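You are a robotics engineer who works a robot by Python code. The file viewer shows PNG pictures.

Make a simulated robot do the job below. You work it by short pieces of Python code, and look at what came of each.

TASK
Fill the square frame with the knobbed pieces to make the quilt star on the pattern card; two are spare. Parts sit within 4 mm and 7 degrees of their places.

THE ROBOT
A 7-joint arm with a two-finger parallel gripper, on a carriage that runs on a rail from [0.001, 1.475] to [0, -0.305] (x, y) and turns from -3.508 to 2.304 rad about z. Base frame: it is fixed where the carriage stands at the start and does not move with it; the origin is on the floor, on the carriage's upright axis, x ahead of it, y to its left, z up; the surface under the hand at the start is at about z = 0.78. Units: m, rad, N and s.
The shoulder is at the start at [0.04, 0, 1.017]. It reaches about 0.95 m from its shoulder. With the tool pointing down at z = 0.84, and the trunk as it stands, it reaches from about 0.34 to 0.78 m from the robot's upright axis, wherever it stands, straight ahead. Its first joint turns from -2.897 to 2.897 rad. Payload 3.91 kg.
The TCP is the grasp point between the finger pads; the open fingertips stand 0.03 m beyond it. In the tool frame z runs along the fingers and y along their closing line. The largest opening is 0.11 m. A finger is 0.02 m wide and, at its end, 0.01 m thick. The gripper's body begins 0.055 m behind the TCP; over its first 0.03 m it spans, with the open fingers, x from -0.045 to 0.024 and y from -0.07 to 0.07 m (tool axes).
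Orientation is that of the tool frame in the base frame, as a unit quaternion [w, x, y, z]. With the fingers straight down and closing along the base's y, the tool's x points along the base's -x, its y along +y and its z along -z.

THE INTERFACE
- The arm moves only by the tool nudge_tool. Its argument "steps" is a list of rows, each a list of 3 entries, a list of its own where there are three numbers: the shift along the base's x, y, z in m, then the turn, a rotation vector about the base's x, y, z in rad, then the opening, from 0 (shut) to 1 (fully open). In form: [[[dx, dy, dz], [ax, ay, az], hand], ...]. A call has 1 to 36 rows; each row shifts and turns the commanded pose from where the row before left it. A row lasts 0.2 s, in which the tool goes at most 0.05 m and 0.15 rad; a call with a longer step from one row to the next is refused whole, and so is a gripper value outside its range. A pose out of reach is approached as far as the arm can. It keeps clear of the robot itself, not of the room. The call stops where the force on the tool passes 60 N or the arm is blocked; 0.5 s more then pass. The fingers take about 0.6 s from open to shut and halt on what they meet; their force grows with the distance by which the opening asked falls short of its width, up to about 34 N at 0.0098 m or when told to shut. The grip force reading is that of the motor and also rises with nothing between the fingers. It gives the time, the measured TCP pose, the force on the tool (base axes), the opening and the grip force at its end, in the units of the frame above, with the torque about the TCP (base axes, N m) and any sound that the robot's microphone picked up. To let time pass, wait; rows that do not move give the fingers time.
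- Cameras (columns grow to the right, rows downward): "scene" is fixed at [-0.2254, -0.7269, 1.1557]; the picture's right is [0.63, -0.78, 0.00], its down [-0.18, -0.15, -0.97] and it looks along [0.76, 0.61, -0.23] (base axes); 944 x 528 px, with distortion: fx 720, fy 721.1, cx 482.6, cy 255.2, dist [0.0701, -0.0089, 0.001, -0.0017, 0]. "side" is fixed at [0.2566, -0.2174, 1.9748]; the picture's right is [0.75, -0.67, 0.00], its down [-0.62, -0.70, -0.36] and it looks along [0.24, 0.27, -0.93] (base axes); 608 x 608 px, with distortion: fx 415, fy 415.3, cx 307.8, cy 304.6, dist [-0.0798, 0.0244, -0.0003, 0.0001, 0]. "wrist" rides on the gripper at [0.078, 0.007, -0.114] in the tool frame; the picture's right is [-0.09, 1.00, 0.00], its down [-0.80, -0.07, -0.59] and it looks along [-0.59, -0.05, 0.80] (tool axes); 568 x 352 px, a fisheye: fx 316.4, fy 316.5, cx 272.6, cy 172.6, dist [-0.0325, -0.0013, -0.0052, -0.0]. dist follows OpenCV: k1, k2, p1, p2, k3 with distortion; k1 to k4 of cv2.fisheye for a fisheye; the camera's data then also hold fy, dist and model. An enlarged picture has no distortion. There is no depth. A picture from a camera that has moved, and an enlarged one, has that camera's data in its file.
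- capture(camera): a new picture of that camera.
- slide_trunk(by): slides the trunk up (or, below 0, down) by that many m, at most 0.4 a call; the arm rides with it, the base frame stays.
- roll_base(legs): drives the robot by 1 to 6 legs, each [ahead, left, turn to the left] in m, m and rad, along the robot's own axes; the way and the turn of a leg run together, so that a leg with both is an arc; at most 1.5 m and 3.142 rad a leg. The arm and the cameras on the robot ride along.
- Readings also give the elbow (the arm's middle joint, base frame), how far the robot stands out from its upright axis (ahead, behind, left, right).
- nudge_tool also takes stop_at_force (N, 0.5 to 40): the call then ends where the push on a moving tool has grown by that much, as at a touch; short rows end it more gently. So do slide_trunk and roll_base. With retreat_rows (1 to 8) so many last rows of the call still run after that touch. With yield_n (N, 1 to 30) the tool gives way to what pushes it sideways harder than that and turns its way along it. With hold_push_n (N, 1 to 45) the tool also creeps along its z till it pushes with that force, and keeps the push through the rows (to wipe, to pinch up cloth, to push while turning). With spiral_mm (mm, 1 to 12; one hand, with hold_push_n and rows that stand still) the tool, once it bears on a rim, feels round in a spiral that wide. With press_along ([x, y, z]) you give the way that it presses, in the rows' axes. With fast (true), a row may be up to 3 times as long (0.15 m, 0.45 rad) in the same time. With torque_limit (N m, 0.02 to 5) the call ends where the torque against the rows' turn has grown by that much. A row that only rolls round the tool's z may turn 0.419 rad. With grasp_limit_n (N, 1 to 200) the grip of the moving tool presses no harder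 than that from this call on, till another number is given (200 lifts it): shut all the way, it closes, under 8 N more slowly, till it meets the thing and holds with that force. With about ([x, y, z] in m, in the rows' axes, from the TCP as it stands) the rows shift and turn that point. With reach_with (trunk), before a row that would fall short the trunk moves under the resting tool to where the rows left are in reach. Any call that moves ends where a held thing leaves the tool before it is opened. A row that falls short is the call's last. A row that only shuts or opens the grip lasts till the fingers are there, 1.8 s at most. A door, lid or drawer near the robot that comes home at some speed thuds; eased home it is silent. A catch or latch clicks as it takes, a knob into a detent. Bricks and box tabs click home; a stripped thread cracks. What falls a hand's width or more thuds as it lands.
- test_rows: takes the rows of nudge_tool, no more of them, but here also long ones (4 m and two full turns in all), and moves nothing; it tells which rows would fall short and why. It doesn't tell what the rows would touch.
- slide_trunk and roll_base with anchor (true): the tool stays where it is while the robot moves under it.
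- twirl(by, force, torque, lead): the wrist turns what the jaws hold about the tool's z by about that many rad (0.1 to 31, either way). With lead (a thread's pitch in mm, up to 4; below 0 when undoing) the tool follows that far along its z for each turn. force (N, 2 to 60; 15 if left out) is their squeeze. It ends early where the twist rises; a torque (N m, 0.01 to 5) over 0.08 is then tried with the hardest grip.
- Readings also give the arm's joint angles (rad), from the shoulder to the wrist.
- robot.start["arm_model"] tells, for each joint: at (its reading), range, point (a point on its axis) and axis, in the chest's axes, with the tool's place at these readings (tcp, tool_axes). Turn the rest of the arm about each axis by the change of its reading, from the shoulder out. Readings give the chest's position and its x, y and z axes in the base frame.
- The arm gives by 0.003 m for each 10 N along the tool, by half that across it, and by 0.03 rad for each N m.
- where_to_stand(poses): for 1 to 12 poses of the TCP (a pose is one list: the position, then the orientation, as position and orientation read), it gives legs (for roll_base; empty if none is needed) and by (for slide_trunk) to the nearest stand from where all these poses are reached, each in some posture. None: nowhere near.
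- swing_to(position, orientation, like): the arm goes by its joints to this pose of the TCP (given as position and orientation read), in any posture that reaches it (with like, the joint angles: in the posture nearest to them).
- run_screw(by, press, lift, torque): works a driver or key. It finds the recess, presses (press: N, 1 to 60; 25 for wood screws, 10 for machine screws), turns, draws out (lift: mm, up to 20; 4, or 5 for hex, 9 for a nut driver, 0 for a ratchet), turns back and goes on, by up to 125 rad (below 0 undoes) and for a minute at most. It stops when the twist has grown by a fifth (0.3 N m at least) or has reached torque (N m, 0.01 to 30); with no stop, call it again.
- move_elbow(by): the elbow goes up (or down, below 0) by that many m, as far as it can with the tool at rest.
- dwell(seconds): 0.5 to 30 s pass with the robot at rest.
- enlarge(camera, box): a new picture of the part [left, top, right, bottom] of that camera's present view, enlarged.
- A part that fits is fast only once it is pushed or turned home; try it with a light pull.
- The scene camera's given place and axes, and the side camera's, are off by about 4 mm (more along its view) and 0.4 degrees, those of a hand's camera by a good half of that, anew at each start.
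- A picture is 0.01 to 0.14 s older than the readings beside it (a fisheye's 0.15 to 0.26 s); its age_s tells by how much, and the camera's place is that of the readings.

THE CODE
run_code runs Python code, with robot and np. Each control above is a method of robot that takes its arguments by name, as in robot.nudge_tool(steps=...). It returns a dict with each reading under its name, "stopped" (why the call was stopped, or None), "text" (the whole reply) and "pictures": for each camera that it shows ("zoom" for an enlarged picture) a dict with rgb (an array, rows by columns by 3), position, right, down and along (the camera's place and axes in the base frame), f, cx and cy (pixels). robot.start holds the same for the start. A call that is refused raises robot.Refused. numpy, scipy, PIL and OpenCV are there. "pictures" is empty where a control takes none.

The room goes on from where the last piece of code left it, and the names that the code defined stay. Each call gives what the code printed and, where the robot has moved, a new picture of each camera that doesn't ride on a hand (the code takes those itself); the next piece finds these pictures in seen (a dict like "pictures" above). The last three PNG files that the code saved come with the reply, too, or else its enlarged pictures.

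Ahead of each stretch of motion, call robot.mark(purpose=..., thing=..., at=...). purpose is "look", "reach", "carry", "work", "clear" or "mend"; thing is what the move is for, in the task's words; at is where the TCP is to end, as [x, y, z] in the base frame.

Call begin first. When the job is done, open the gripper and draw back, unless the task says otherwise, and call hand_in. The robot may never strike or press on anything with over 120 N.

Request:
begin()

```text
The code runs in /workdir/runs/start0.
time: 0.0
position: [0.426, -0.1798, 1.1175]
orientation: [0.0, 0.0, 1.0, 0.0]
force: [-1.2, -0.3, 0.4]
ft_torque: [0.0, 0.01, 0.03]
opening: 0.1101
gripper_force: 0.0
joint angles: [0.658, 0.089, 0.239, 1.785, -0.023, 1.271, -0.414]
elbow: [0.1011, -0.0357, 1.3935]
trunk travel left (down, up): [-0.462, 0.128]
robot x, y, heading: [0.0008, 0.0049, -0.002]
stands out: [0.477, 0.209, 1.685, 0.515]
chest position: [-0.0004, 0.0001, 1.0174]
chest axes: [[1.0, 0.0, 0.0], [0.0, 1.0, 0.0], [0.0, 0.0, 1.0]]
at 0 s; pictures: scene, side
```

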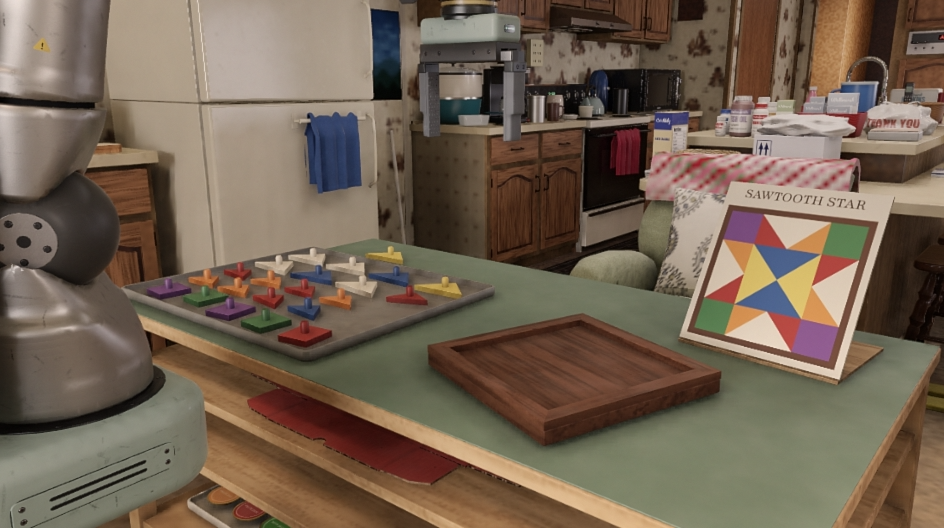

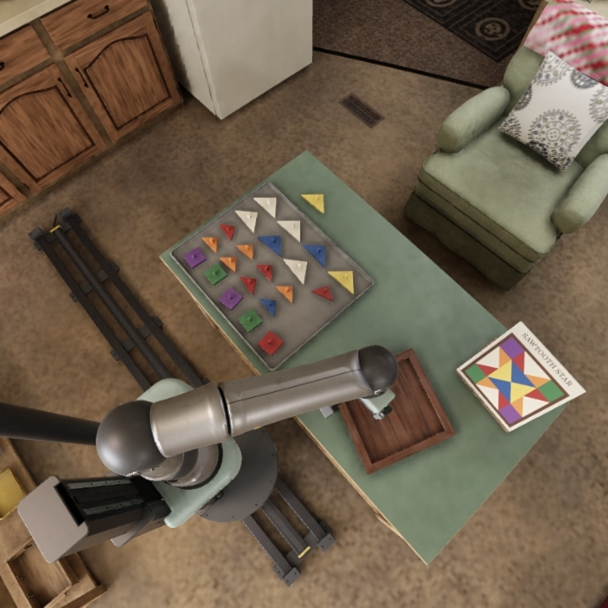

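```python
import numpy as np, cv2, json
from PIL import Image
print({k:(v if k not in('pictures',) else list(v.keys())) for k,v in robot.start.items()})
for c,p in robot.start['pictures'].items():
    print(c,{k:v for k,v in p.items() if k!='rgb'})
r=robot.enlarge(camera='scene',box=[660,170,910,390]); z=r['pictures']['zoom']; print({k:v for k,v in z.items() if k!='rgb'}, z['rgb'].shape)
Image.fromarray(z['rgb']).save('card.png')
r=robot.enlarge(camera='side',box=[165,170,385,390]); z2=r['pictures']['zoom']; print({k:v for k,v in z2.items() if k!='rgb'}, z2['rgb'].shape)
Image.fromarray(z2['rgb']).save('tray.png')
r=robot.capture(camera='wrist'); w=r['pictures']['wrist']; print({k:v for k,v in w.items() if k!='rgb'})
Image.fromarray(w['rgb']).save('wrist.png')
```

```text
{'stopped': None, 'text': 'time: 0.0\nposition: [0.426, -0.1798, 1.1175]\norientation: [0.0, 0.0, 1.0, 0.0]\nforce: [-1.2, -0.3, 0.4]\nft_torque: [0.0, 0.01, 0.03]\nopening: 0.1101\ngripper_force: 0.0\njoint angles: [0.658, 0.089, 0.239, 1.785, -0.023, 1.271, -0.414]\nelbow: [0.1011, -0.0357, 1.3935]\ntrunk travel left (down, up): [-0.462, 0.128]\nrobot x, y, heading: [0.0008, 0.0049, -0.002]\nstands out: [0.477, 0.209, 1.685, 0.515]\nchest position: [-0.0004, 0.0001, 1.0174]\nchest axes: [[1.0, 0.0, 0.0], [0.0, 1.0, 0.0], [0.0, 0.0, 1.0]]', 'time': 0.0, 'position': [0.426, -0.1798, 1.1175], 'orientation': [0.0, 0.0, 1.0, 0.0], 'force': [-1.2, -0.3, 0.4], 'ft_torque': [0.0, 0.01, 0.03], 'opening': 0.1101, 'gripper_force': 0.0, 'joint angles': [0.658, 0.089, 0.239, 1.785, -0.023, 1.271, -0.414], 'elbow': [0.1011, -0.0357, 1.3935], 'trunk travel left (down, up)': [-0.462, 0.128], 'robot x, y, heading': [0.0008, 0.0049, -0.002], 'stands out': [0.477, 0.209, 1.685, 0.515], 'chest position': [-0.0004, 0.0001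, 1.0174], 'chest axes': [[1.0, 0.0, 0.0], [0.0, 1.0, 0.0], [0.0, 0.0, 1.0]], 'pictures': ['scene', 'wrist', 'side'], 'arm_model': {'at': [0.65834, 0.08884, 0.23894, 1.7853, -0.02199, 1.27025, -0.41347], 'range': [[-2.86234, 2.86234], [-1.46608, 2.05949], [-2.56563, 2.56563], [0.03491, 2.56563], [-2.86234, 2.86234], [-2.00713, 2.00713], [-3.00197, 3.00197]], 'point': [[0.04, 0.0, -0.16], [0.04, 0.0, 0.0], [0.048, -0.0062, 0.1136], [0.1011, -0.0359, 0.3752], [0.2117, -0.0854, 0.3772], [0.4258, -0.1794, 0.3047], [0.4258, -0.1794, 0.2347]], 'axis': [[0.0, 0.0, -1.0], [0.6118, 0.791, 0.0], [0.0701, -0.0542, 0.9961], [0.4079, 0.9128, 0.021], [0.8745, -0.384, -0.2961], [0.402, 0.9156, -0.0001], [-0.0001, 0.0, -1.0]], 'slides': [False, False, False, False, False, False, False], 'tcp': [0.4258, -0.1794, 0.0997], 'tool_axes': [[-1.0, 0.0002, 0.0001], [0.0002, 1.0, 0.0], [-0.0001, 0.0, -1.0]]}}
scene {'position': array([-0.2254, -0.7269,  1.1557]), 'right': array([ 0.6291, -0.7773,  0.    ]), 'down': array([-0.1802, -0.1458, -0.9728]), 'along': array([ 0.7562,  0.612 , -0.2318]), 'f': 720.0, 'cx': 482.6, 'cy': 255.2, 'fy': 721.1, 'dist': array([ 0.0701, -0.0089,  0.001 , -0.0017,  0.    ]), 'model': 'radial', 'age_s': 0.09}
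wrist {'position': array([ 0.3498, -0.1721,  1.2311]), 'right': array([ 8.860e-02,  9.961e-01, -3.000e-04]), 'down': array([ 0.8009, -0.0711,  0.5945]), 'along': array([ 0.5921, -0.053 , -0.8041]), 'f': 316.4, 'cx': 272.6, 'cy': 172.6, 'fy': 316.5, 'dist': array([-0.0325, -0.0013, -0.0052, -0.    ]), 'model': 'fisheye', 'age_s': 0.246}
side {'position': array([ 0.2566, -0.2174,  1.9748]), 'right': array([ 0.7458, -0.6661,  0.    ]), 'down': array([-0.6216, -0.696 , -0.3593]), 'along': array([ 0.2394,  0.268 , -0.9332]), 'f': 415.0, 'cx': 307.8, 'cy': 304.6, 'fy': 415.3, 'dist': array([-0.0798,  0.0244, -0.0003,  0.0001,  0.    ]), 'model': 'radial', 'age_s': 0.084}
{'position': array([-0.2254, -0.7269,  1.1557]), 'right': array([ 0.6291, -0.7773,  0.    ]), 'down': array([-0.1802, -0.1458, -0.9728]), 'along': array([ 0.7562,  0.612 , -0.2318]), 'f': 1723.9, 'cx': -233.9, 'cy': 202.8, 'age_s': 0.09} (523, 944, 3)
{'position': array([ 0.2566, -0.2174,  1.9748]), 'right': array([ 0.7458, -0.6661,  0.    ]), 'down': array([-0.6216, -0.696 , -0.3593]), 'along': array([ 0.2394,  0.268 , -0.9332]), 'f': 1130.2, 'cx': 395.5, 'cy': 372.5, 'age_s': 0.084} (608, 608, 3)
{'position': array([ 0.3498, -0.1721,  1.2311]), 'right': array([ 8.860e-02,  9.961e-01, -3.000e-04]), 'down': array([ 0.8009, -0.0711,  0.5945]), 'along': array([ 0.5921, -0.053 , -0.8041]), 'f': 316.4, 'cx': 272.6, 'cy': 172.6, 'fy': 316.5, 'dist': array([-0.0325, -0.0013, -0.0052, -0.    ]), 'model': 'fisheye', 'age_s': 0.246}
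at 0 s; pictures: card.png, tray.png, wrist.png
```

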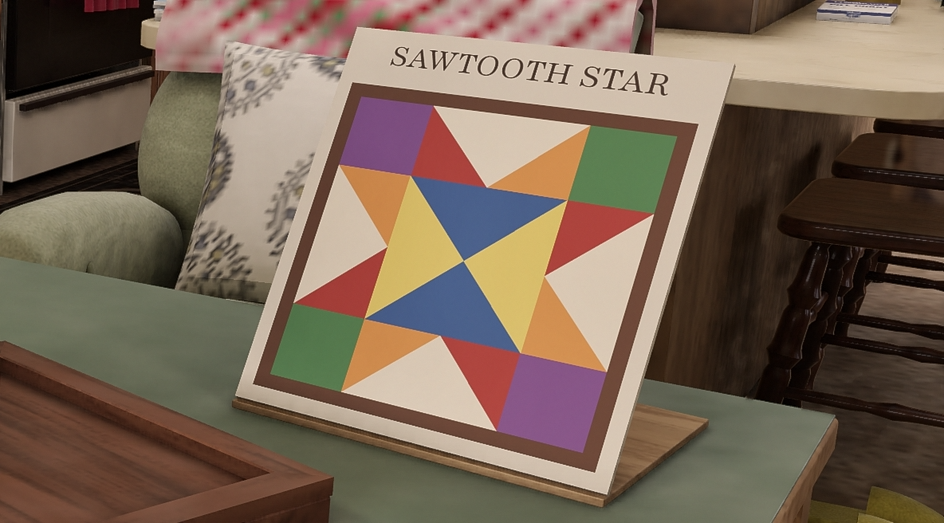

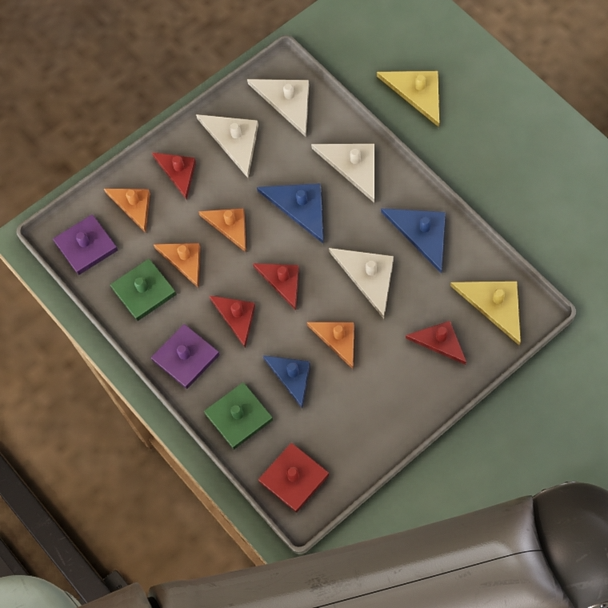

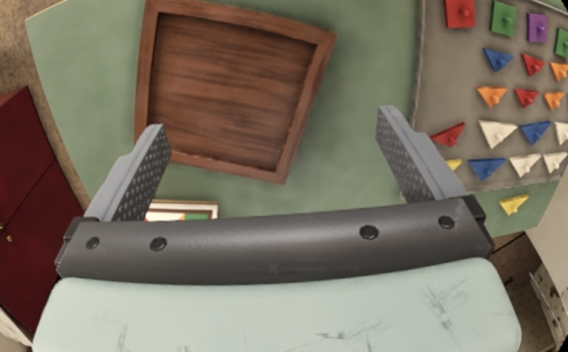

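```python
def cam_R(p): return np.array([p['right'],p['down'],p['along']],float)
def ortho(R):
    u,s,vt=np.linalg.svd(R); return u@vt
def project(p,X):
    X=np.atleast_2d(np.array(X,float)); R=ortho(cam_R(p)); c=(X-p['position'])@R.T
    x=c[:,0]/c[:,2]; y=c[:,1]/c[:,2]
    fy=p.get('fy',p['f']); m=p.get('model')
    if m=='radial':
        k1,k2,p1,p2,k3=p['dist']; r2=x*x+y*y; g=1+k1*r2+k2*r2**2+k3*r2**3
        x,y=x*g+2*p1*x*y+p2*(r2+2*x*x), y*g+p1*(r2+2*y*y)+2*p2*x*y
    elif m=='fisheye':
        k=p['dist']; rr=np.hypot(c[:,0],c[:,1]); th=np.arctan2(rr,c[:,2]); td=th*(1+k[0]*th**2+k[1]*th**4+k[2]*th**6+k[3]*th**8)
        x=td*c[:,0]/np.maximum(rr,1e-12); y=td*c[:,1]/np.maximum(rr,1e-12)
    return np.stack([p['f']*x+p['cx'],fy*y+p['cy']],1)
def rays(p,uv):
    uv=np.atleast_2d(np.array(uv,float)); fy=p.get('fy',p['f']); m=p.get('model')
    K=np.array([[p['f'],0,p['cx']],[0,fy,p['cy']],[0,0,1]])
    if m=='radial': xy=cv2.undistortPoints(uv.reshape(-1,1,2),K,np.array(p['dist'],float)).reshape(-1,2)
    elif m=='fisheye': xy=cv2.fisheye.undistortPoints(uv.reshape(-1,1,2),K,np.array(p['dist'],float)).reshape(-1,2)
    else: xy=np.stack([(uv[:,0]-p['cx'])/p['f'],(uv[:,1]-p['cy'])/fy],1)
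    d=np.c_[xy,np.ones(len(xy))]@ortho(cam_R(p)); return d/np.linalg.norm(d,axis=1,keepdims=True)
def onz(p,uv,z):
    d=rays(p,uv); t=(z-p['position'][2])/d[:,2]; return p['position']+d*t[:,None]
def tri(obs):
    A=np.zeros((3,3));b=np.zeros(3)
    for p,uv in obs:
        d=rays(p,uv)[0]; M=np.eye(3)-np.outer(d,d); A+=M; b+=M@p['position']
    X=np.linalg.solve(A,b)
    return X,[float(np.linalg.norm(np.cross(X-p['position'],rays(p,uv)[0]))) for p,uv in obs]
def zoom(cam,box,name=None):
    z=robot.enlarge(camera=cam,box=box)['pictures']['zoom']
    if name: Image.fromarray(z['rgb']).save(name)
    return z
W0=w
Zf_scene=zoom('scene',[415,290,735,460],'f_scene.png')
Zf_side=zoom('side',[325,340,465,480],'f_side.png')
Zf_wrist=zoom('wrist',[110,0,360,200],'f_wrist.png')
print({k:v for k,v in Zf_wrist.items() if k!='rgb'},Zf_wrist['rgb'].shape)
```

```text
{'position': array([ 0.3498, -0.1721,  1.2311]), 'right': array([ 8.860e-02,  9.961e-01, -3.000e-04]), 'down': array([ 0.8009, -0.0711,  0.5945]), 'along': array([ 0.5921, -0.053 , -0.8041]), 'f': 579.2, 'cx': 381.2, 'cy': 458.2, 'age_s': 0.246} (568, 568, 3)
at 0 s; pictures: f_scene.png, f_side.png, f_wrist.png
```

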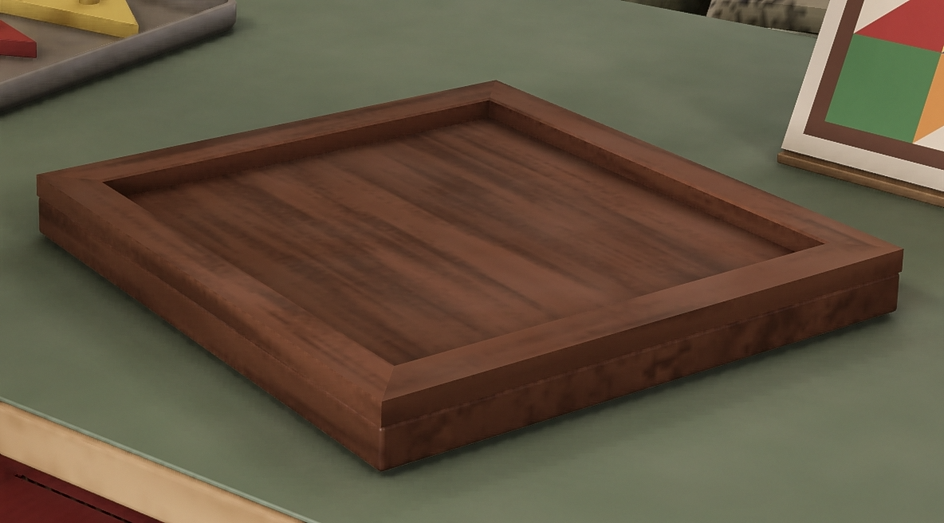

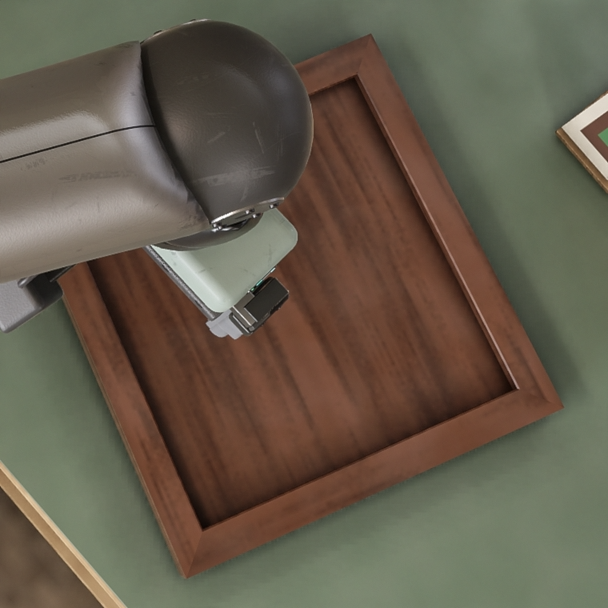

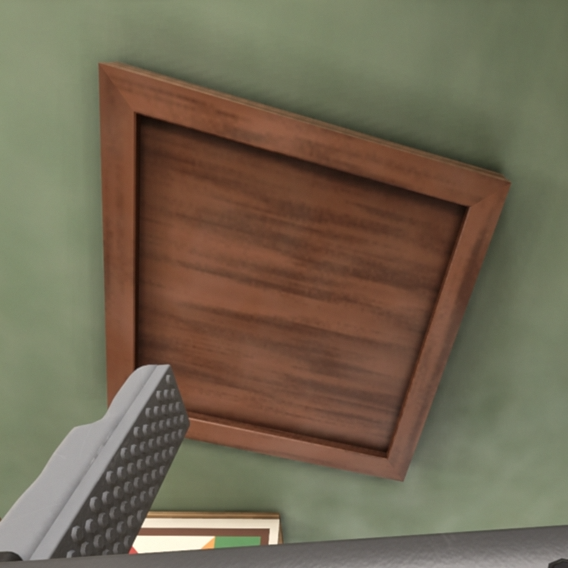

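```python
Zp1=zoom('scene',[115,235,505,370],'p1.png')
Zp2=zoom('scene',[200,275,360,365],'p2.png')
Zp3=zoom('scene',[330,235,490,325],'p3.png')
```

```text
at 0 s; pictures: p1.png, p2.png, p3.png
```

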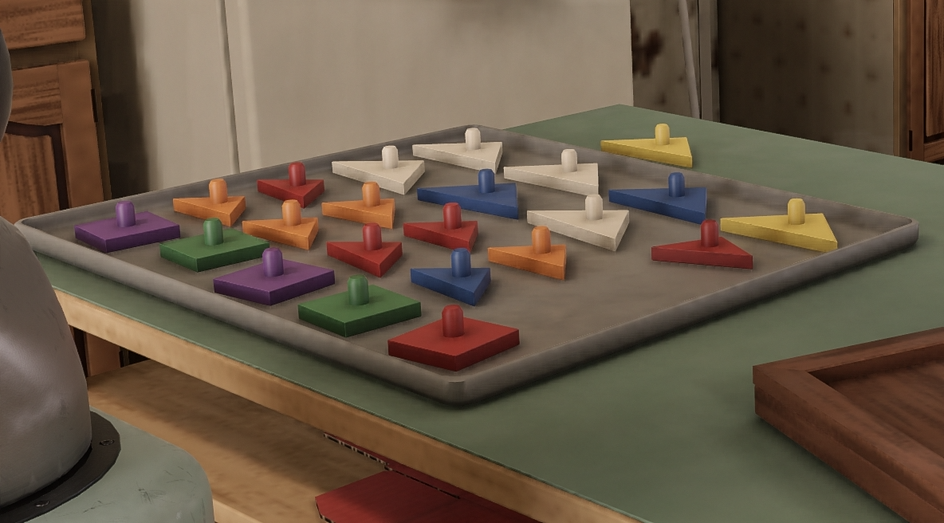

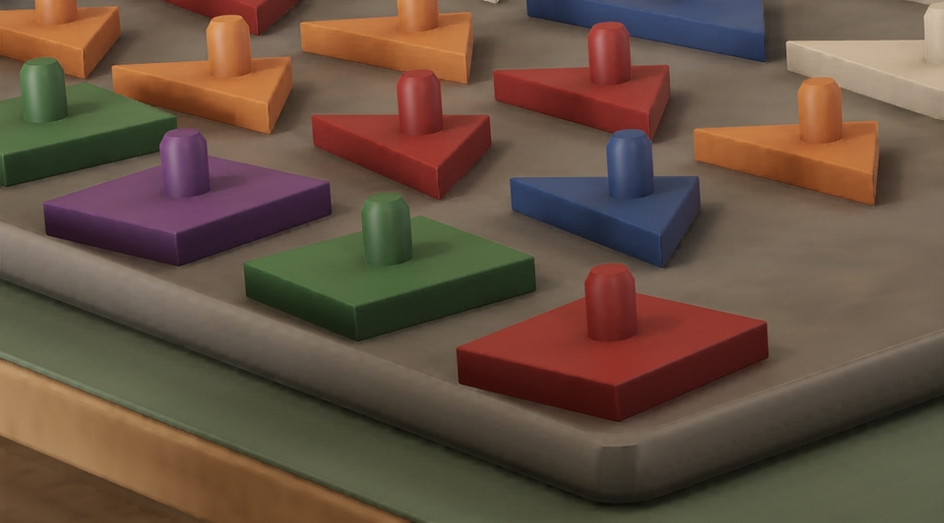

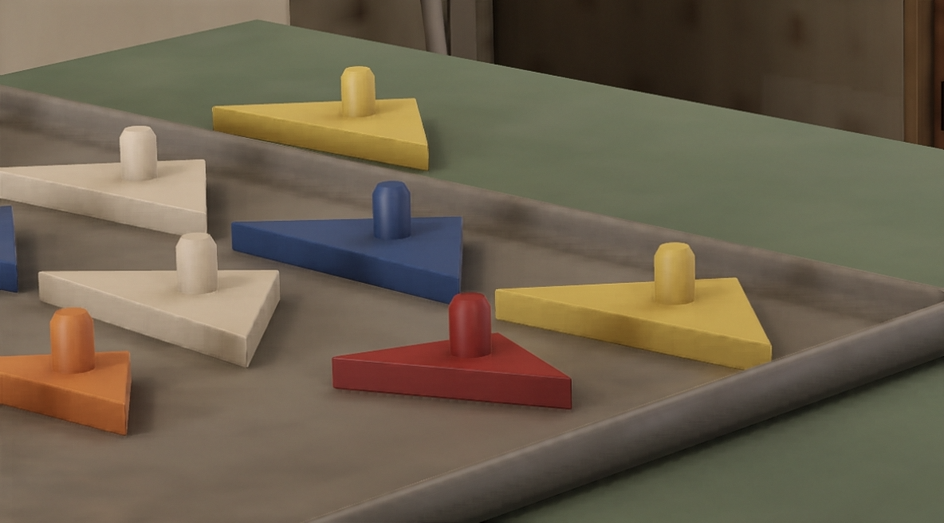

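```python
np.set_printoptions(precision=4,suppress=True,linewidth=160)
F={'oNL':[(Zf_scene,(37,175)),(Zf_wrist,(512,183))],
'oFL':[(Zf_scene,(497,80)),(Zf_side,(371,34)),(Zf_wrist,(403,481))],
'oFR':[(Zf_scene,(903,249)),(Zf_side,(563,406))],
'oNR':[(Zf_scene,(383,401)),(Zf_side,(186,577)),(Zf_wrist,(99,63))],
'iNL':[(Zf_scene,(103,182)),(Zf_wrist,(469,207))],
'iFL':[(Zf_scene,(490,99)),(Zf_side,(357,75)),(Zf_wrist,(387,458))],
'iFR':[(Zf_scene,(824,243)),(Zf_side,(519,389))],
'iNR':[(Zf_scene,(396,365)),(Zf_side,(203,529)),(Zf_wrist,(136,112))]}
FP={}
for k,o in F.items():
    X,e=tri(o); FP[k]=X; print(k,X,np.array(e)*1000)
for a,b in [('NL','FL'),('FL','FR'),('FR','NR'),('NR','NL')]:
    for s in 'oi':
        d=FP[s+b]-FP[s+a]; print(s,a,b,np.linalg.norm(d),np.degrees(np.arctan2(d[1],d[0])))
Zs1=zoom('side',[170,205,280,315],'s1.png')
Zs2=zoom('side',[210,255,320,365],'s2.png')
Zs3=zoom('side',[255,205,365,315],'s3.png')
Zs4=zoom('side',[225,175,335,285],'s4.png')
```

```text
oNL [ 0.4391 -0.0934  0.8136] [0.4263 0.4263]
oFL [ 0.6891 -0.1838  0.8129] [1.1982 2.7515 3.3398]
oFR [ 0.6029 -0.4326  0.8135] [0.9142 0.9142]
oNR [ 0.3523 -0.3431  0.8131] [0.8588 3.0912 2.3501]
iNL [ 0.4518 -0.1218  0.8132] [0.5903 0.5903]
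iFL [ 0.6612 -0.1968  0.8127] [1.079  2.9546 3.368 ]
iFR [ 0.589  -0.4058  0.8139] [2.3682 2.3682]
iNR [ 0.3793 -0.3303  0.8128] [0.7854 3.5288 2.9844]
o NL FL 0.26592523131800966 -19.895352339182715
i NL FL 0.22242814582369186 -19.697585648665186
o FL FR 0.2633169001838446 -109.114526773897
i FL FR 0.2211805857357271 -109.06283528838202
o FR NR 0.26609626570364586 160.3416003428469
i FR NR 0.22287569663968096 160.19174512747713
o NR NL 0.26441494182155306 70.84554126863947
i NR NL 0.22074274402094224 70.82294922641283
at 0 s; pictures: s2.png, s3.png, s4.png
```

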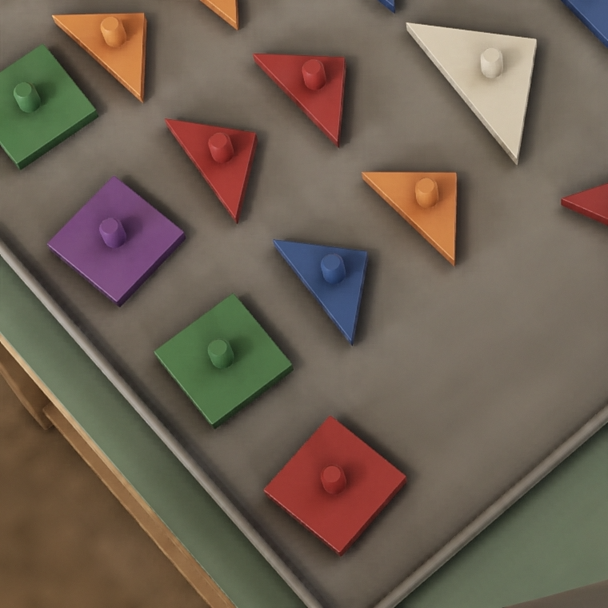

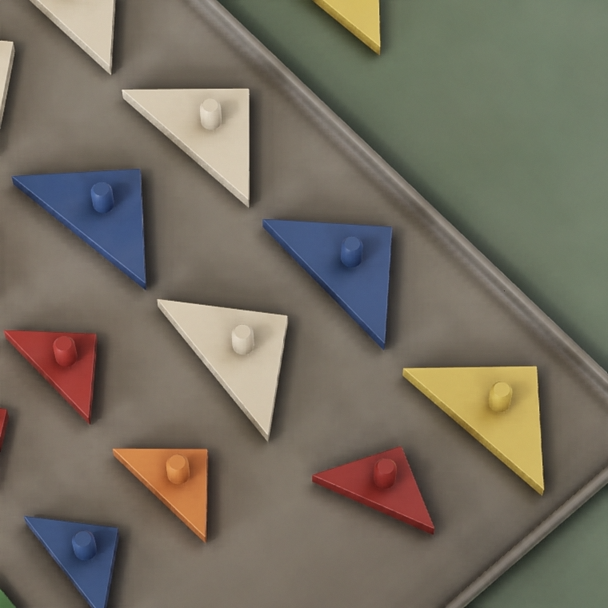

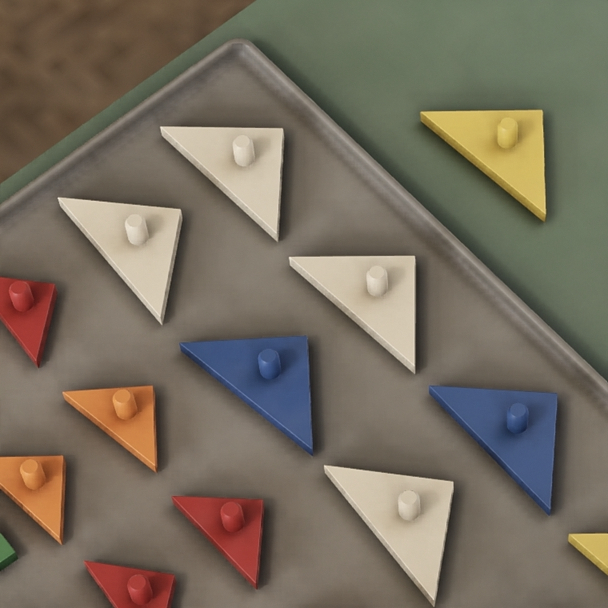

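```python
C={'Y2':[(438,70),(377,72),(439,122)],'W1':[(309,80),(248,79),(306,133)],'W2':[(258,120),(197,114),(248,175)],
'W3':[(375,144),(312,144),(374,199)],'W4':[(393,256),(330,248),(384,315)],'B1':[(321,183),(258,187),(323,239)],
'B2':[(445,212),(382,208),(442,269)],'Y1':[(517,281),(451,282),(520,341)],
'r1':[(195,157),(152,151),(186,196)],'r2':[(299,265),(254,263),(296,306)],'r3':[(255,302),(210,295),(245,345)],'r4':[(451,321),(406,337),(466,361)],
'o1':[(149,189),(104,188),(146,229)],'o2':[(244,208),(199,211),(246,248)],'o3':[(199,243),(153,244),(198,284)],'o4':[(354,322),(307,322),(353,365)],
'bs':[(310,361),(264,355),(303,404)],
'P1':[(54,241),(93,214),(117,243),(78,270)],'G1':[(110,287),(149,258),(175,289),(136,317)],'P2':[(151,356),(184,324),(219,352),(185,385)],
'G2':[(204,411),(243,382),(272,415),(233,445)],'Rs':[(259,477),(292,443),(329,473),(296,508)]}
for a,b in [((457,349),(264,489)),((618,386),(339,549)),((768,322),(406,479)),((609,268),(332,477))]:
    print(tri([(Zp2,a),(Zs2,b)]))
P0={}
for k,c in C.items():
    X=onz(z2,c,0.794)[:,:2]; cen=X.mean(0)
    if len(c)==3:
        d=X[0]-(X[1]+X[2])/2; h=X[1]-X[2]; th=np.arctan2(h[1],h[0])-np.pi/2
        typ='L' if k[0] in 'YWB' else 'S'
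    else:
        d=X[1]-X[0]+X[2]-X[3]; th=np.arctan2(d[1],d[0]); typ='Q'
    P0[k]=(typ,cen[0],cen[1],th)
    print(k,typ,cen,round(np.degrees(th),1),np.linalg.norm(X-np.roll(X,1,0),axis=1))
```

```text
(array([0.3642, 0.1284, 0.7992]), [0.0026647346300668067, 0.00266473463006669])
(array([0.3733, 0.0766, 0.7988]), [0.002347185489116191, 0.002347185489116199])
(array([0.4244, 0.0818, 0.8002]), [0.0023843760220021637, 0.002384376022002015])
(array([0.3933, 0.1041, 0.818 ]), [0.0025457222994458403, 0.002545722299445784])
Y2 L [0.8321 0.3853] 4.5 [0.076  0.0762 0.1057]
W1 L [0.7029 0.4825] 1.7 [0.0769 0.0759 0.108 ]
W2 L [0.6185 0.4826] -4.0 [0.0779 0.0758 0.1088]
W3 L [0.7029 0.3582] 3.1 [0.0761 0.0765 0.1074]
W4 L [0.619  0.2347] -5.2 [0.0759 0.0744 0.1066]
B1 L [0.6193 0.3581] 6.9 [0.0754 0.0754 0.1056]
B2 L [0.7037 0.2349] -0.7 [0.0751 0.0748 0.1066]
Y1 L [0.7039 0.1105] 4.4 [0.0751 0.0763 0.1065]
r1 S [0.5397 0.4932] -5.7 [0.0542 0.0533 0.0769]
r2 S [0.5405 0.2959] 0.9 [0.0523 0.0525 0.0746]
r3 S [0.4719 0.2962] -7.0 [0.0541 0.0529 0.0757]
r4 S [0.6245 0.1172] 24.7 [0.0516 0.055  0.0734]
o1 S [0.4715 0.4917] 2.9 [0.0538 0.0539 0.0776]
o2 S [0.5401 0.3938] 8.0 [0.0533 0.0533 0.076 ]
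o3 S [0.4712 0.3942] 5.5 [0.0531 0.0538 0.0762]
o4 S [0.5402 0.1981] 3.5 [0.0526 0.0535 0.0748]
bs S [0.4728 0.1981] -3.8 [0.0516 0.0525 0.0742]
P1 Q [0.3979 0.486 ] -1.7 [0.0494 0.0554 0.0499 0.0548]
G1 Q [0.4118 0.3942] -1.0 [0.0502 0.0562 0.0518 0.0549]
P2 Q [0.3972 0.2964] 6.6 [0.0535 0.0523 0.0541 0.0534]
G2 Q [0.3978 0.2017] -2.0 [0.052  0.0537 0.0516 0.0539]
Rs Q [0.3984 0.1062] 6.5 [0.0535 0.0516 0.0534 0.0519]
at 0 s; pictures: none, as the robot has not moved
```

```python
lib=r'''
import numpy as np, cv2
from PIL import Image
from scipy.spatial.transform import Rotation as Ro
from scipy.ndimage import map_coordinates, gaussian_filter1d
PAR={}; PRI={}
def setp(k,v,s,mu=None): PAR[k]=float(v); PRI[k]=(float(v if mu is None else mu),s)
def rv(v): return cv2.Rodrigues(np.array(v,float))[0]
def Rz(a): c,s=np.cos(a),np.sin(a); return np.array([[c,-s,0],[s,c,0],[0,0,1.]])
def q2R(q): return Ro.from_quat([q[1],q[2],q[3],q[0]]).as_matrix()
def R2q(R): q=Ro.from_matrix(R).as_quat(); return [q[3],q[0],q[1],q[2]]
S6=['x','y','z','a','b','c']
def k6(n): return [n+'.'+s for s in S6]
def g6(P,n): return np.array([P[k] for k in k6(n)])
def view_keys(v): return k6(v['cam'])+(k6(v['shot']) if v.get('shot') else [])
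def view_cam(P,v):
    p=v['pic']; R0=v['R0']; d=g6(P,v['cam'])
    pos=p['position']+R0.T@d[:3]; R=rv(d[3:]).T@R0
    if v.get('shot'):
        e=g6(P,v['shot']); E=rv(e[3:]); pos=v['tcp']+E@(pos-v['tcp'])+e[:3]; R=R@E.T
    return pos,R
def proj(p,pos,R,X):
    c=(X-pos)@R.T; zc=np.maximum(c[:,2],1e-4); x=c[:,0]/zc; y=c[:,1]/zc; m=p.get('model')
    if m=='radial':
        k1,k2,p1,p2,k3=p['dist']; r2=x*x+y*y; g=1+k1*r2+k2*r2**2+k3*r2**3
        x,y=x*g+2*p1*x*y+p2*(r2+2*x*x), y*g+p1*(r2+2*y*y)+2*p2*x*y
    elif m=='fisheye':
        k=p['dist']; rr=np.hypot(c[:,0],c[:,1]); th=np.arctan2(rr,c[:,2]); td=th*(1+k[0]*th**2+k[1]*th**4+k[2]*th**6+k[3]*th**8)
        x=td*c[:,0]/np.maximum(rr,1e-12); y=td*c[:,1]/np.maximum(rr,1e-12)
    return np.stack([p['f']*x+p['cx'],p.get('fy',p['f'])*y+p['cy']],1)
def mkview(pic,cam,objs,shot=None,tcp=None,Rt=None,opening=None):
    R=np.array([pic['right'],pic['down'],pic['along']],float); u,s,vt=np.linalg.svd(R)
    return dict(pic=pic,cam=cam,objs=list(objs),shot=shot,tcp=tcp,Rt=Rt,opening=opening,R0=u@vt,img=(pic['rgb'].astype(np.float32)/255.),groups=[],mask=None)
OBJ={}
def outline(P,typ):
    s=P['size.'+typ]
    if typ=='Q': return np.array([[1,1],[-1,1],[-1,-1],[1,-1]])*s/2
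    h=s/2   # s = hypotenuse; +x points to the right angle; origin at centroid
    return np.array([[2*h/3,0],[-h/3,h],[-h/3,-h]])
def obj_keys(o):
    O=OBJ[o]
    if O['typ']=='F': return [o+'.x',o+'.y',o+'.c','F.in','F.out','F.top','F.floor']
    return k6(o)+['size.'+O['typ'],'koff.'+O['typ'],'thick','kr','kh']+([O['z']] if O['z'] else [])
def obj_pose(P,o):
    O=OBJ[o]
    if O['typ']=='F': return np.array([P[o+'.x'],P[o+'.y'],0]),Rz(P[o+'.c'])
    d=g6(P,o); t=d[:3].copy()
    if O['z']: t[2]+=P[O['z']]+P['thick']
    return t,rv([d[3],d[4],0])@Rz(d[5])
def obj_verts(P,o,cpos):
    O=OBJ[o]; t,R=obj_pose(P,o)
    if O['typ']=='F':
        q=np.array([[1,1],[-1,1],[-1,-1],[1,-1]])/2.
        V=np.r_[np.c_[q*P['F.in'],np.full(4,P['F.top'])],np.c_[q*P['F.out'],np.full(4,P['F.top'])],np.c_[q*P['F.in'],np.full(4,P['F.floor'])]]
        return V@R.T+t
    q=outline(P,O['typ']); n=len(q); kc=np.array([P['koff.'+O['typ']],0,0])
    c=R.T@(cpos-t)-kc; D=np.hypot(c[0],c[1]); a=np.arctan2(c[1],c[0]); r=P['kr']; b=np.arccos(min(r/D,1))
    K=[kc+[r*np.cos(a+s*b),r*np.sin(a+s*b),z] for s in (1,-1) for z in (0.002,0.015)]
    V=np.r_[np.c_[q,np.zeros(n)],np.c_[q,np.full(n,-P['thick'])],K]
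    return V@R.T+t
def obj_edges(P,o,cpos):
    O=OBJ[o]; V=obj_verts(P,o,cpos); E=[]
    def facing(i,j):
        d=V[j]-V[i]; nn=np.array([d[1],-d[0],0]); nn/=np.linalg.norm(nn); c=cpos-(V[i]+V[j])/2; return nn@c/np.linalg.norm(c)
    if O['typ']=='F':
        for i in range(4):
            j=(i+1)%4; f=facing(i,j)
            E.append((i,j,1.0 if f>0 else 0.5)); E.append((4+i,4+j,0.7 if facing(4+i,4+j)<0 else 0.3))
        return V,E
    n=4 if O['typ']=='Q' else 3; f=[facing(i,(i+1)%n) for i in range(n)]
    for i in range(n):
        j=(i+1)%n
        if f[i]<0: E.append((i,j,1.0))
        elif f[i]<0.12: E.append((n+i,n+j,0.3))
        else: E.append((i,j,0.5)); E.append((n+i,n+j,0.5))
        if f[i]*f[j]<0 and max(f[i],f[j])>0.15: E.append((j,n+j,0.5))
    E+=[(2*n,2*n+1,0.6),(2*n+2,2*n+3,0.6)]
    return V,E
def prism(q,z0,z1,t,R):
    d=np.roll(q,-1,0)-q; N=np.c_[d[:,1],-d[:,0],np.zeros(len(q))]; N/=np.linalg.norm(N,axis=1,keepdims=True)
    b=(N[:,:2]*q).sum(1); N=np.r_[N,[[0,0,1],[0,0,-1]]]; b=np.r_[b,z1,-z0]
    Nw=N@R.T; return Nw,b+Nw@t
def rect(x0,x1,y0,y1): return np.array([[x1,y1],[x0,y1],[x0,y0],[x1,y0]])
def solids(P,v):
    S=[]
    for o in v['objs']:
        O=OBJ[o]; t,R=obj_pose(P,o)
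        if O['typ']=='F':
            a,b=P['F.in']/2,P['F.out']/2
            for k in range(4): S.append((o,'t',)+prism(rect(a,b,-b,b),0.78,P['F.top'],t,R@Rz(k*np.pi/2)))
        else:
            S.append((o,'t')+prism(outline(P,O['typ']),-P['thick'],0,t,R))
            an=np.arange(10)*np.pi/5; S.append((o,'k')+prism(np.c_[np.cos(an),np.sin(an)]*P['kr']*1.03+[P['koff.'+O['typ']],0],0,P['kh'],t,R))
    if v.get('Rt') is not None:
        h=v['opening']/2; t,R=v['tcp'],v['Rt']
        for s in (1,-1):
            y=sorted([s*(h-0.002),s*(h+0.013)]); S.append(('g','g')+prism(rect(-0.012,0.012,*y),-0.06,0.032,t,R))
            y=sorted([s*(h-0.002),s*(h+0.02)]); S.append(('g','g')+prism(rect(-0.014,0.014,*y),-0.06,0.008,t,R))
        S.append(('g','g')+prism(rect(-0.046,0.03,-0.075,0.075),-0.09,-0.054,t,R))
        if v['cam']!='wrist':
            S.append(('g','g')+prism(rect(-0.06,0.11,-0.08,0.08),-0.3,-0.08,t,R))
    return S
def hidden(S,o,isknob,cpos,X,mg):
    H=np.zeros(len(X),bool); D=X-cpos
    for (so,kind,N,b) in S:
        if so==o and kind=='k' and isknob: continue
        m=-0.0003 if (so==o and kind=='t') else (mg+0.0006 if kind!='t' else mg)
        num=(b+m)-N@cpos; den=D@N.T
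        with np.errstate(divide='ignore',invalid='ignore'): tt=num/den
        t0=np.where(den<0,tt,0).max(1); t1=np.where(den>0,tt,1).min(1)
        H|=(np.maximum(t0,0)<np.minimum(t1,1))
    return H
def measure(v,win_mm=1.5,only=None,minwin=2.5,mg=0.0003,step=7,thr=0.012,P=None):
    P=P or PAR; p=v['pic']; pos,R=view_cam(P,v); S=solids(P,v); img=v['img']; Hh,Ww=img.shape[:2]
    G=[g for g in v['groups'] if only is not None and g['o'] not in only]
    for o in v['objs']:
        if only is not None and o not in only: continue
        V,E=obj_edges(P,o,pos)
        if OBJ[o]['typ']!='F':
            if ((V-pos)@R[2]).min()<0.02: continue
            uv=proj(p,pos,R,V)
            if uv[:,0].max()<0 or uv[:,1].max()<0 or uv[:,0].min()>Ww or uv[:,1].min()>Hh: continue
        nv=len(V); rows=[]
        for (i,j,w) in E:
            ab=proj(p,pos,R,V[[i,j]]); L=min(np.linalg.norm(ab[1]-ab[0]),3000)
            if L<9: continue
            n=int(np.clip(L/step,1,70 if OBJ[o]['typ']=='F' else 30)); e=min(0.4,max(0.07,4/L)) if OBJ[o]['typ']!='F' else 0.02
            t=np.linspace(e,1-e,n) if n>1 else np.array([0.5]); X=V[i]+(V[j]-V[i])*t[:,None]
            u=proj(p,pos,R,X); tg=proj(p,pos,R,X+(V[j]-V[i])*1e-3)-u; tg/=np.linalg.norm(tg,axis=1,keepdims=True)+1e-12; nn=np.c_[-tg[:,1],tg[:,0]]
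            ppm=p['f']/np.maximum((X-pos)@R[2],0.02)/1000
            ok=((X-pos)@R[2]>0.03)&(u[:,0]>6)&(u[:,0]<Ww-7)&(u[:,1]>6)&(u[:,1]<Hh-7)
            if not ok.any(): continue
            ok&=~hidden(S,o,OBJ[o]['typ']!='F' and i>=nv-4,pos,X,mg)
            if v['mask'] is not None: ok&=~v['mask'][np.clip(u[:,1],0,Hh-1).astype(int),np.clip(u[:,0],0,Ww-1).astype(int)]
            if not ok.any(): continue
            t,u,tg,nn,ppm=t[ok],u[ok],tg[ok],nn[ok],ppm[ok]
            win=max(minwin,win_mm*np.median(ppm)); s=np.arange(-win-2,win+2.01,0.25); a=np.arange(-2,2.1,1.)
            pts=u[:,None,None,:]+nn[:,None,None,:]*s[None,:,None,None]+tg[:,None,None,:]*a[None,None,:,None]
            pr=np.stack([map_coordinates(img[:,:,c],[pts[...,1],pts[...,0]],order=1,mode='nearest').mean(2) for c in range(3)],-1)
            g=np.linalg.norm(gaussian_filter1d(pr,3.0,axis=1,order=1,mode='nearest'),axis=2)*4
            pk=np.zeros_like(g,bool); pk[:,1:-1]=(g[:,1:-1]>=g[:,:-2])&(g[:,1:-1]>g[:,2:]); pk&=(np.abs(s)<=win)[None]
            sc=np.where(pk,g*np.exp(-0.5*(s/(0.8*win))**2),0); k=np.clip(sc.argmax(1),1,len(s)-2); ar=np.arange(len(k))
            g0,g1,g2=g[ar,k-1],g[ar,k],g[ar,k+1]; off=s[k]+0.25*0.5*(g0-g2)/np.minimum(g0-2*g1+g2,-1e-9)
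            good=(sc.max(1)>0)&(g1>thr)
            for m in np.where(good)[0]: rows.append([i,j,t[m],*(u[m]+nn[m]*off[m]),*nn[m],w*min(1,g1[m]/0.04),ppm[m]])
        if len(rows)>=3:
            A=np.array(rows); G.append(dict(o=o,i=A[:,0].astype(int),j=A[:,1].astype(int),t=A[:,2:3],uv=A[:,3:5],n=A[:,5:7],w=A[:,7],ppm=A[:,8]))
    v['groups']=G
def gres(P,v,g,cam=None):
    pos,R=cam if cam is not None else view_cam(P,v); V=obj_verts(P,g['o'],pos); X=V[g['i']]*(1-g['t'])+V[g['j']]*g['t']
    return ((proj(v['pic'],pos,R,X)-g['uv'])*g['n']).sum(1)
EXTRA=[]
def solve(views,free,iters=4,sig=1.2,c=0.8,extra=()):
    free=list(dict.fromkeys(free)); ix={k:i for i,k in enumerate(free)}; n=len(free)
    for it in range(iters):
        H=np.zeros((n,n)); b=np.zeros(n)
        for k in free: mu,s=PRI[k]; H[ix[k],ix[k]]+=1/s**2; b[ix[k]]+=(PAR[k]-mu)/s**2
        for v in views:
            vk=[k for k in view_keys(v) if k in ix]; cam=view_cam(PAR,v); cams=[]
            for k in vk: PAR[k]+=1e-6; cams.append(view_cam(PAR,v)); PAR[k]-=1e-6
            for g in v['groups']:
                ok=[k for k in obj_keys(g['o']) if k in ix]
                if not ok and not vk: continue
                r=gres(PAR,v,g,cam); J=[(gres(PAR,v,g,cm)-r)/1e-6 for cm in cams]
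                for k in ok: PAR[k]+=1e-6; J.append((gres(PAR,v,g,cam)-r)/1e-6); PAR[k]-=1e-6
                J=np.array(J).T; w=(g['w']/sig)**2/(1+(r/c)**2); id_=[ix[k] for k in vk+ok]
                H[np.ix_(id_,id_)]+=J.T@(J*w[:,None]); b[id_]+=J.T@(w*r)
        for keys,fn in extra:
            ks=[k for k in keys if k in ix]
            if not ks: continue
            r=fn(PAR); J=[]
            for k in ks: PAR[k]+=1e-6; J.append((fn(PAR)-r)/1e-6); PAR[k]-=1e-6
            J=np.array(J).T; id_=[ix[k] for k in ks]; H[np.ix_(id_,id_)]+=J.T@J; b[id_]+=J.T@r
        d=-np.linalg.solve(H,b)
        for k in free: PAR[k]+=d[ix[k]]
    sd=np.sqrt(np.diag(np.linalg.inv(H))); return dict(zip(free,sd))
def vstat(v):
    if not v['groups']: return (0,0)
    r=np.concatenate([gres(PAR,v,g) for g in v['groups']]); return len(r),round(float(np.median(np.abs(r))*1.48),2)
def overlay(v,name=None,k=2,pts=True):
    im=cv2.resize(np.ascontiguousarray(v['pic']['rgb']),None,fx=k,fy=k,interpolation=cv2.INTER_CUBIC); pos,R=view_cam(PAR,v); S=solids(PAR,v)
    for o in v['objs']:
        V,E=obj_edges(PAR,o,pos)
        for i,j,w in E:
            X=V[i]+(V[j]-V[i])*np.linspace(0,1,int(np.linalg.norm(V[j]-V[i])/0.001)+2)[:,None]
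            X=X[((X-pos)@R[2]>0.03)]
            if not len(X): continue
            X=X[~hidden(S,o,OBJ[o]['typ']!='F' and i>=len(V)-4,pos,X,0)]
            for u in proj(v['pic'],pos,R,X):
                if abs(u).max()<3000: cv2.circle(im,tuple(int(x) for x in np.round(((u+.5)*k-.5)*16)),10,(0,255,255),-1,cv2.LINE_AA,4)
    if pts:
        for g in v['groups']:
            for u in g['uv']: cv2.circle(im,tuple(int(x) for x in np.round(((u+.5)*k-.5)*16)),20,(255,0,255),-1,cv2.LINE_AA,4)
    if name: Image.fromarray(im).save(name)
    return im
'''
open('fitlib.py','w').write(lib); exec(lib)
for c,(sp,sa) in {'scene':(.004,.007),'side':(.004,.007),'wrist':(.0025,.0045)}.items():
    for k in k6(c)[:3]: setp(k,0,sp*(1.5 if k.endswith('z') else 1))
    for k in k6(c)[3:]: setp(k,0,sa)
setp('size.Q',.053,.003); setp('size.S',.0745,.004); setp('size.L',.106,.004)
for t in 'QSL': setp('koff.'+t,0,.003 if t!='Q' else 1e-5)
setp('thick',.010,.002); setp('kr',.0065,.002); setp('kh',.0195,.002); setp('z.tray',.788,.006); setp('z.table',.784,.006)
setp('F.in',.222,.003); setp('F.out',.265,.003); setp('F.top',.813,.005); setp('F.floor',.801,.005)
OBJ['F0']=dict(typ='F'); cen=np.mean([FP[k] for k in FP],0); setp('F0.x',cen[0],.01); setp('F0.y',cen[1],.01); setp('F0.c',np.radians(-19.5),.05)
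def addobj(o,typ,x,y,c,z,zz=0,loose=False):
    OBJ[o]=dict(typ=typ,z=z); setp(o+'.x',x,.01); setp(o+'.y',y,.01); setp(o+'.c',c,.1)
    setp(o+'.z',zz,.003 if loose else 1e-5); setp(o+'.a',0,.03 if loose else 1e-4); setp(o+'.b',0,.03 if loose else 1e-4)
TYP={}
for k,c in C.items():
    X=onz(z2,c,0.798 if k!='Y2' else 0.794)[:,:2].mean(0); TYP[k]=P0[k][0]
    addobj(k+'@t',P0[k][0],X[0],X[1],P0[k][3],'z.tray' if k!='Y2' else 'z.table')
CUR={k:k+'@t' for k in C}; CUR['F']='F0'
def xyc(o): return [o+'.x',o+'.y',o+'.c']
Vside=[mkview(z,'side',CUR.values()) for z in (Zs1,Zs2,Zs3,Zs4)]
fr=sum([xyc(k+'@t') for k in C],[])
for wmm in (3,2,1.2):
    for v in Vside: measure(v,wmm)
    solve(Vside,fr+['size.Q','size.S','size.L','koff.S','koff.L'],c=1.5)
print([vstat(v) for v in Vside]); print({k:round(PAR[k],5) for k in ['size.Q','size.S','size.L','koff.S','koff.L']})
overlay(Vside[0],'o1.png');overlay(Vside[2],'o2.png');
```

```text
[(849, 0.37), (719, 0.31), (749, 0.47), (838, 0.41)]
{'size.Q': np.float64(0.05368), 'size.S': np.float64(0.07519), 'size.L': np.float64(0.10769), 'koff.S': np.float64(0.00313), 'koff.L': np.float64(0.00436)}
at 0 s; pictures: o1.png, o2.png
```

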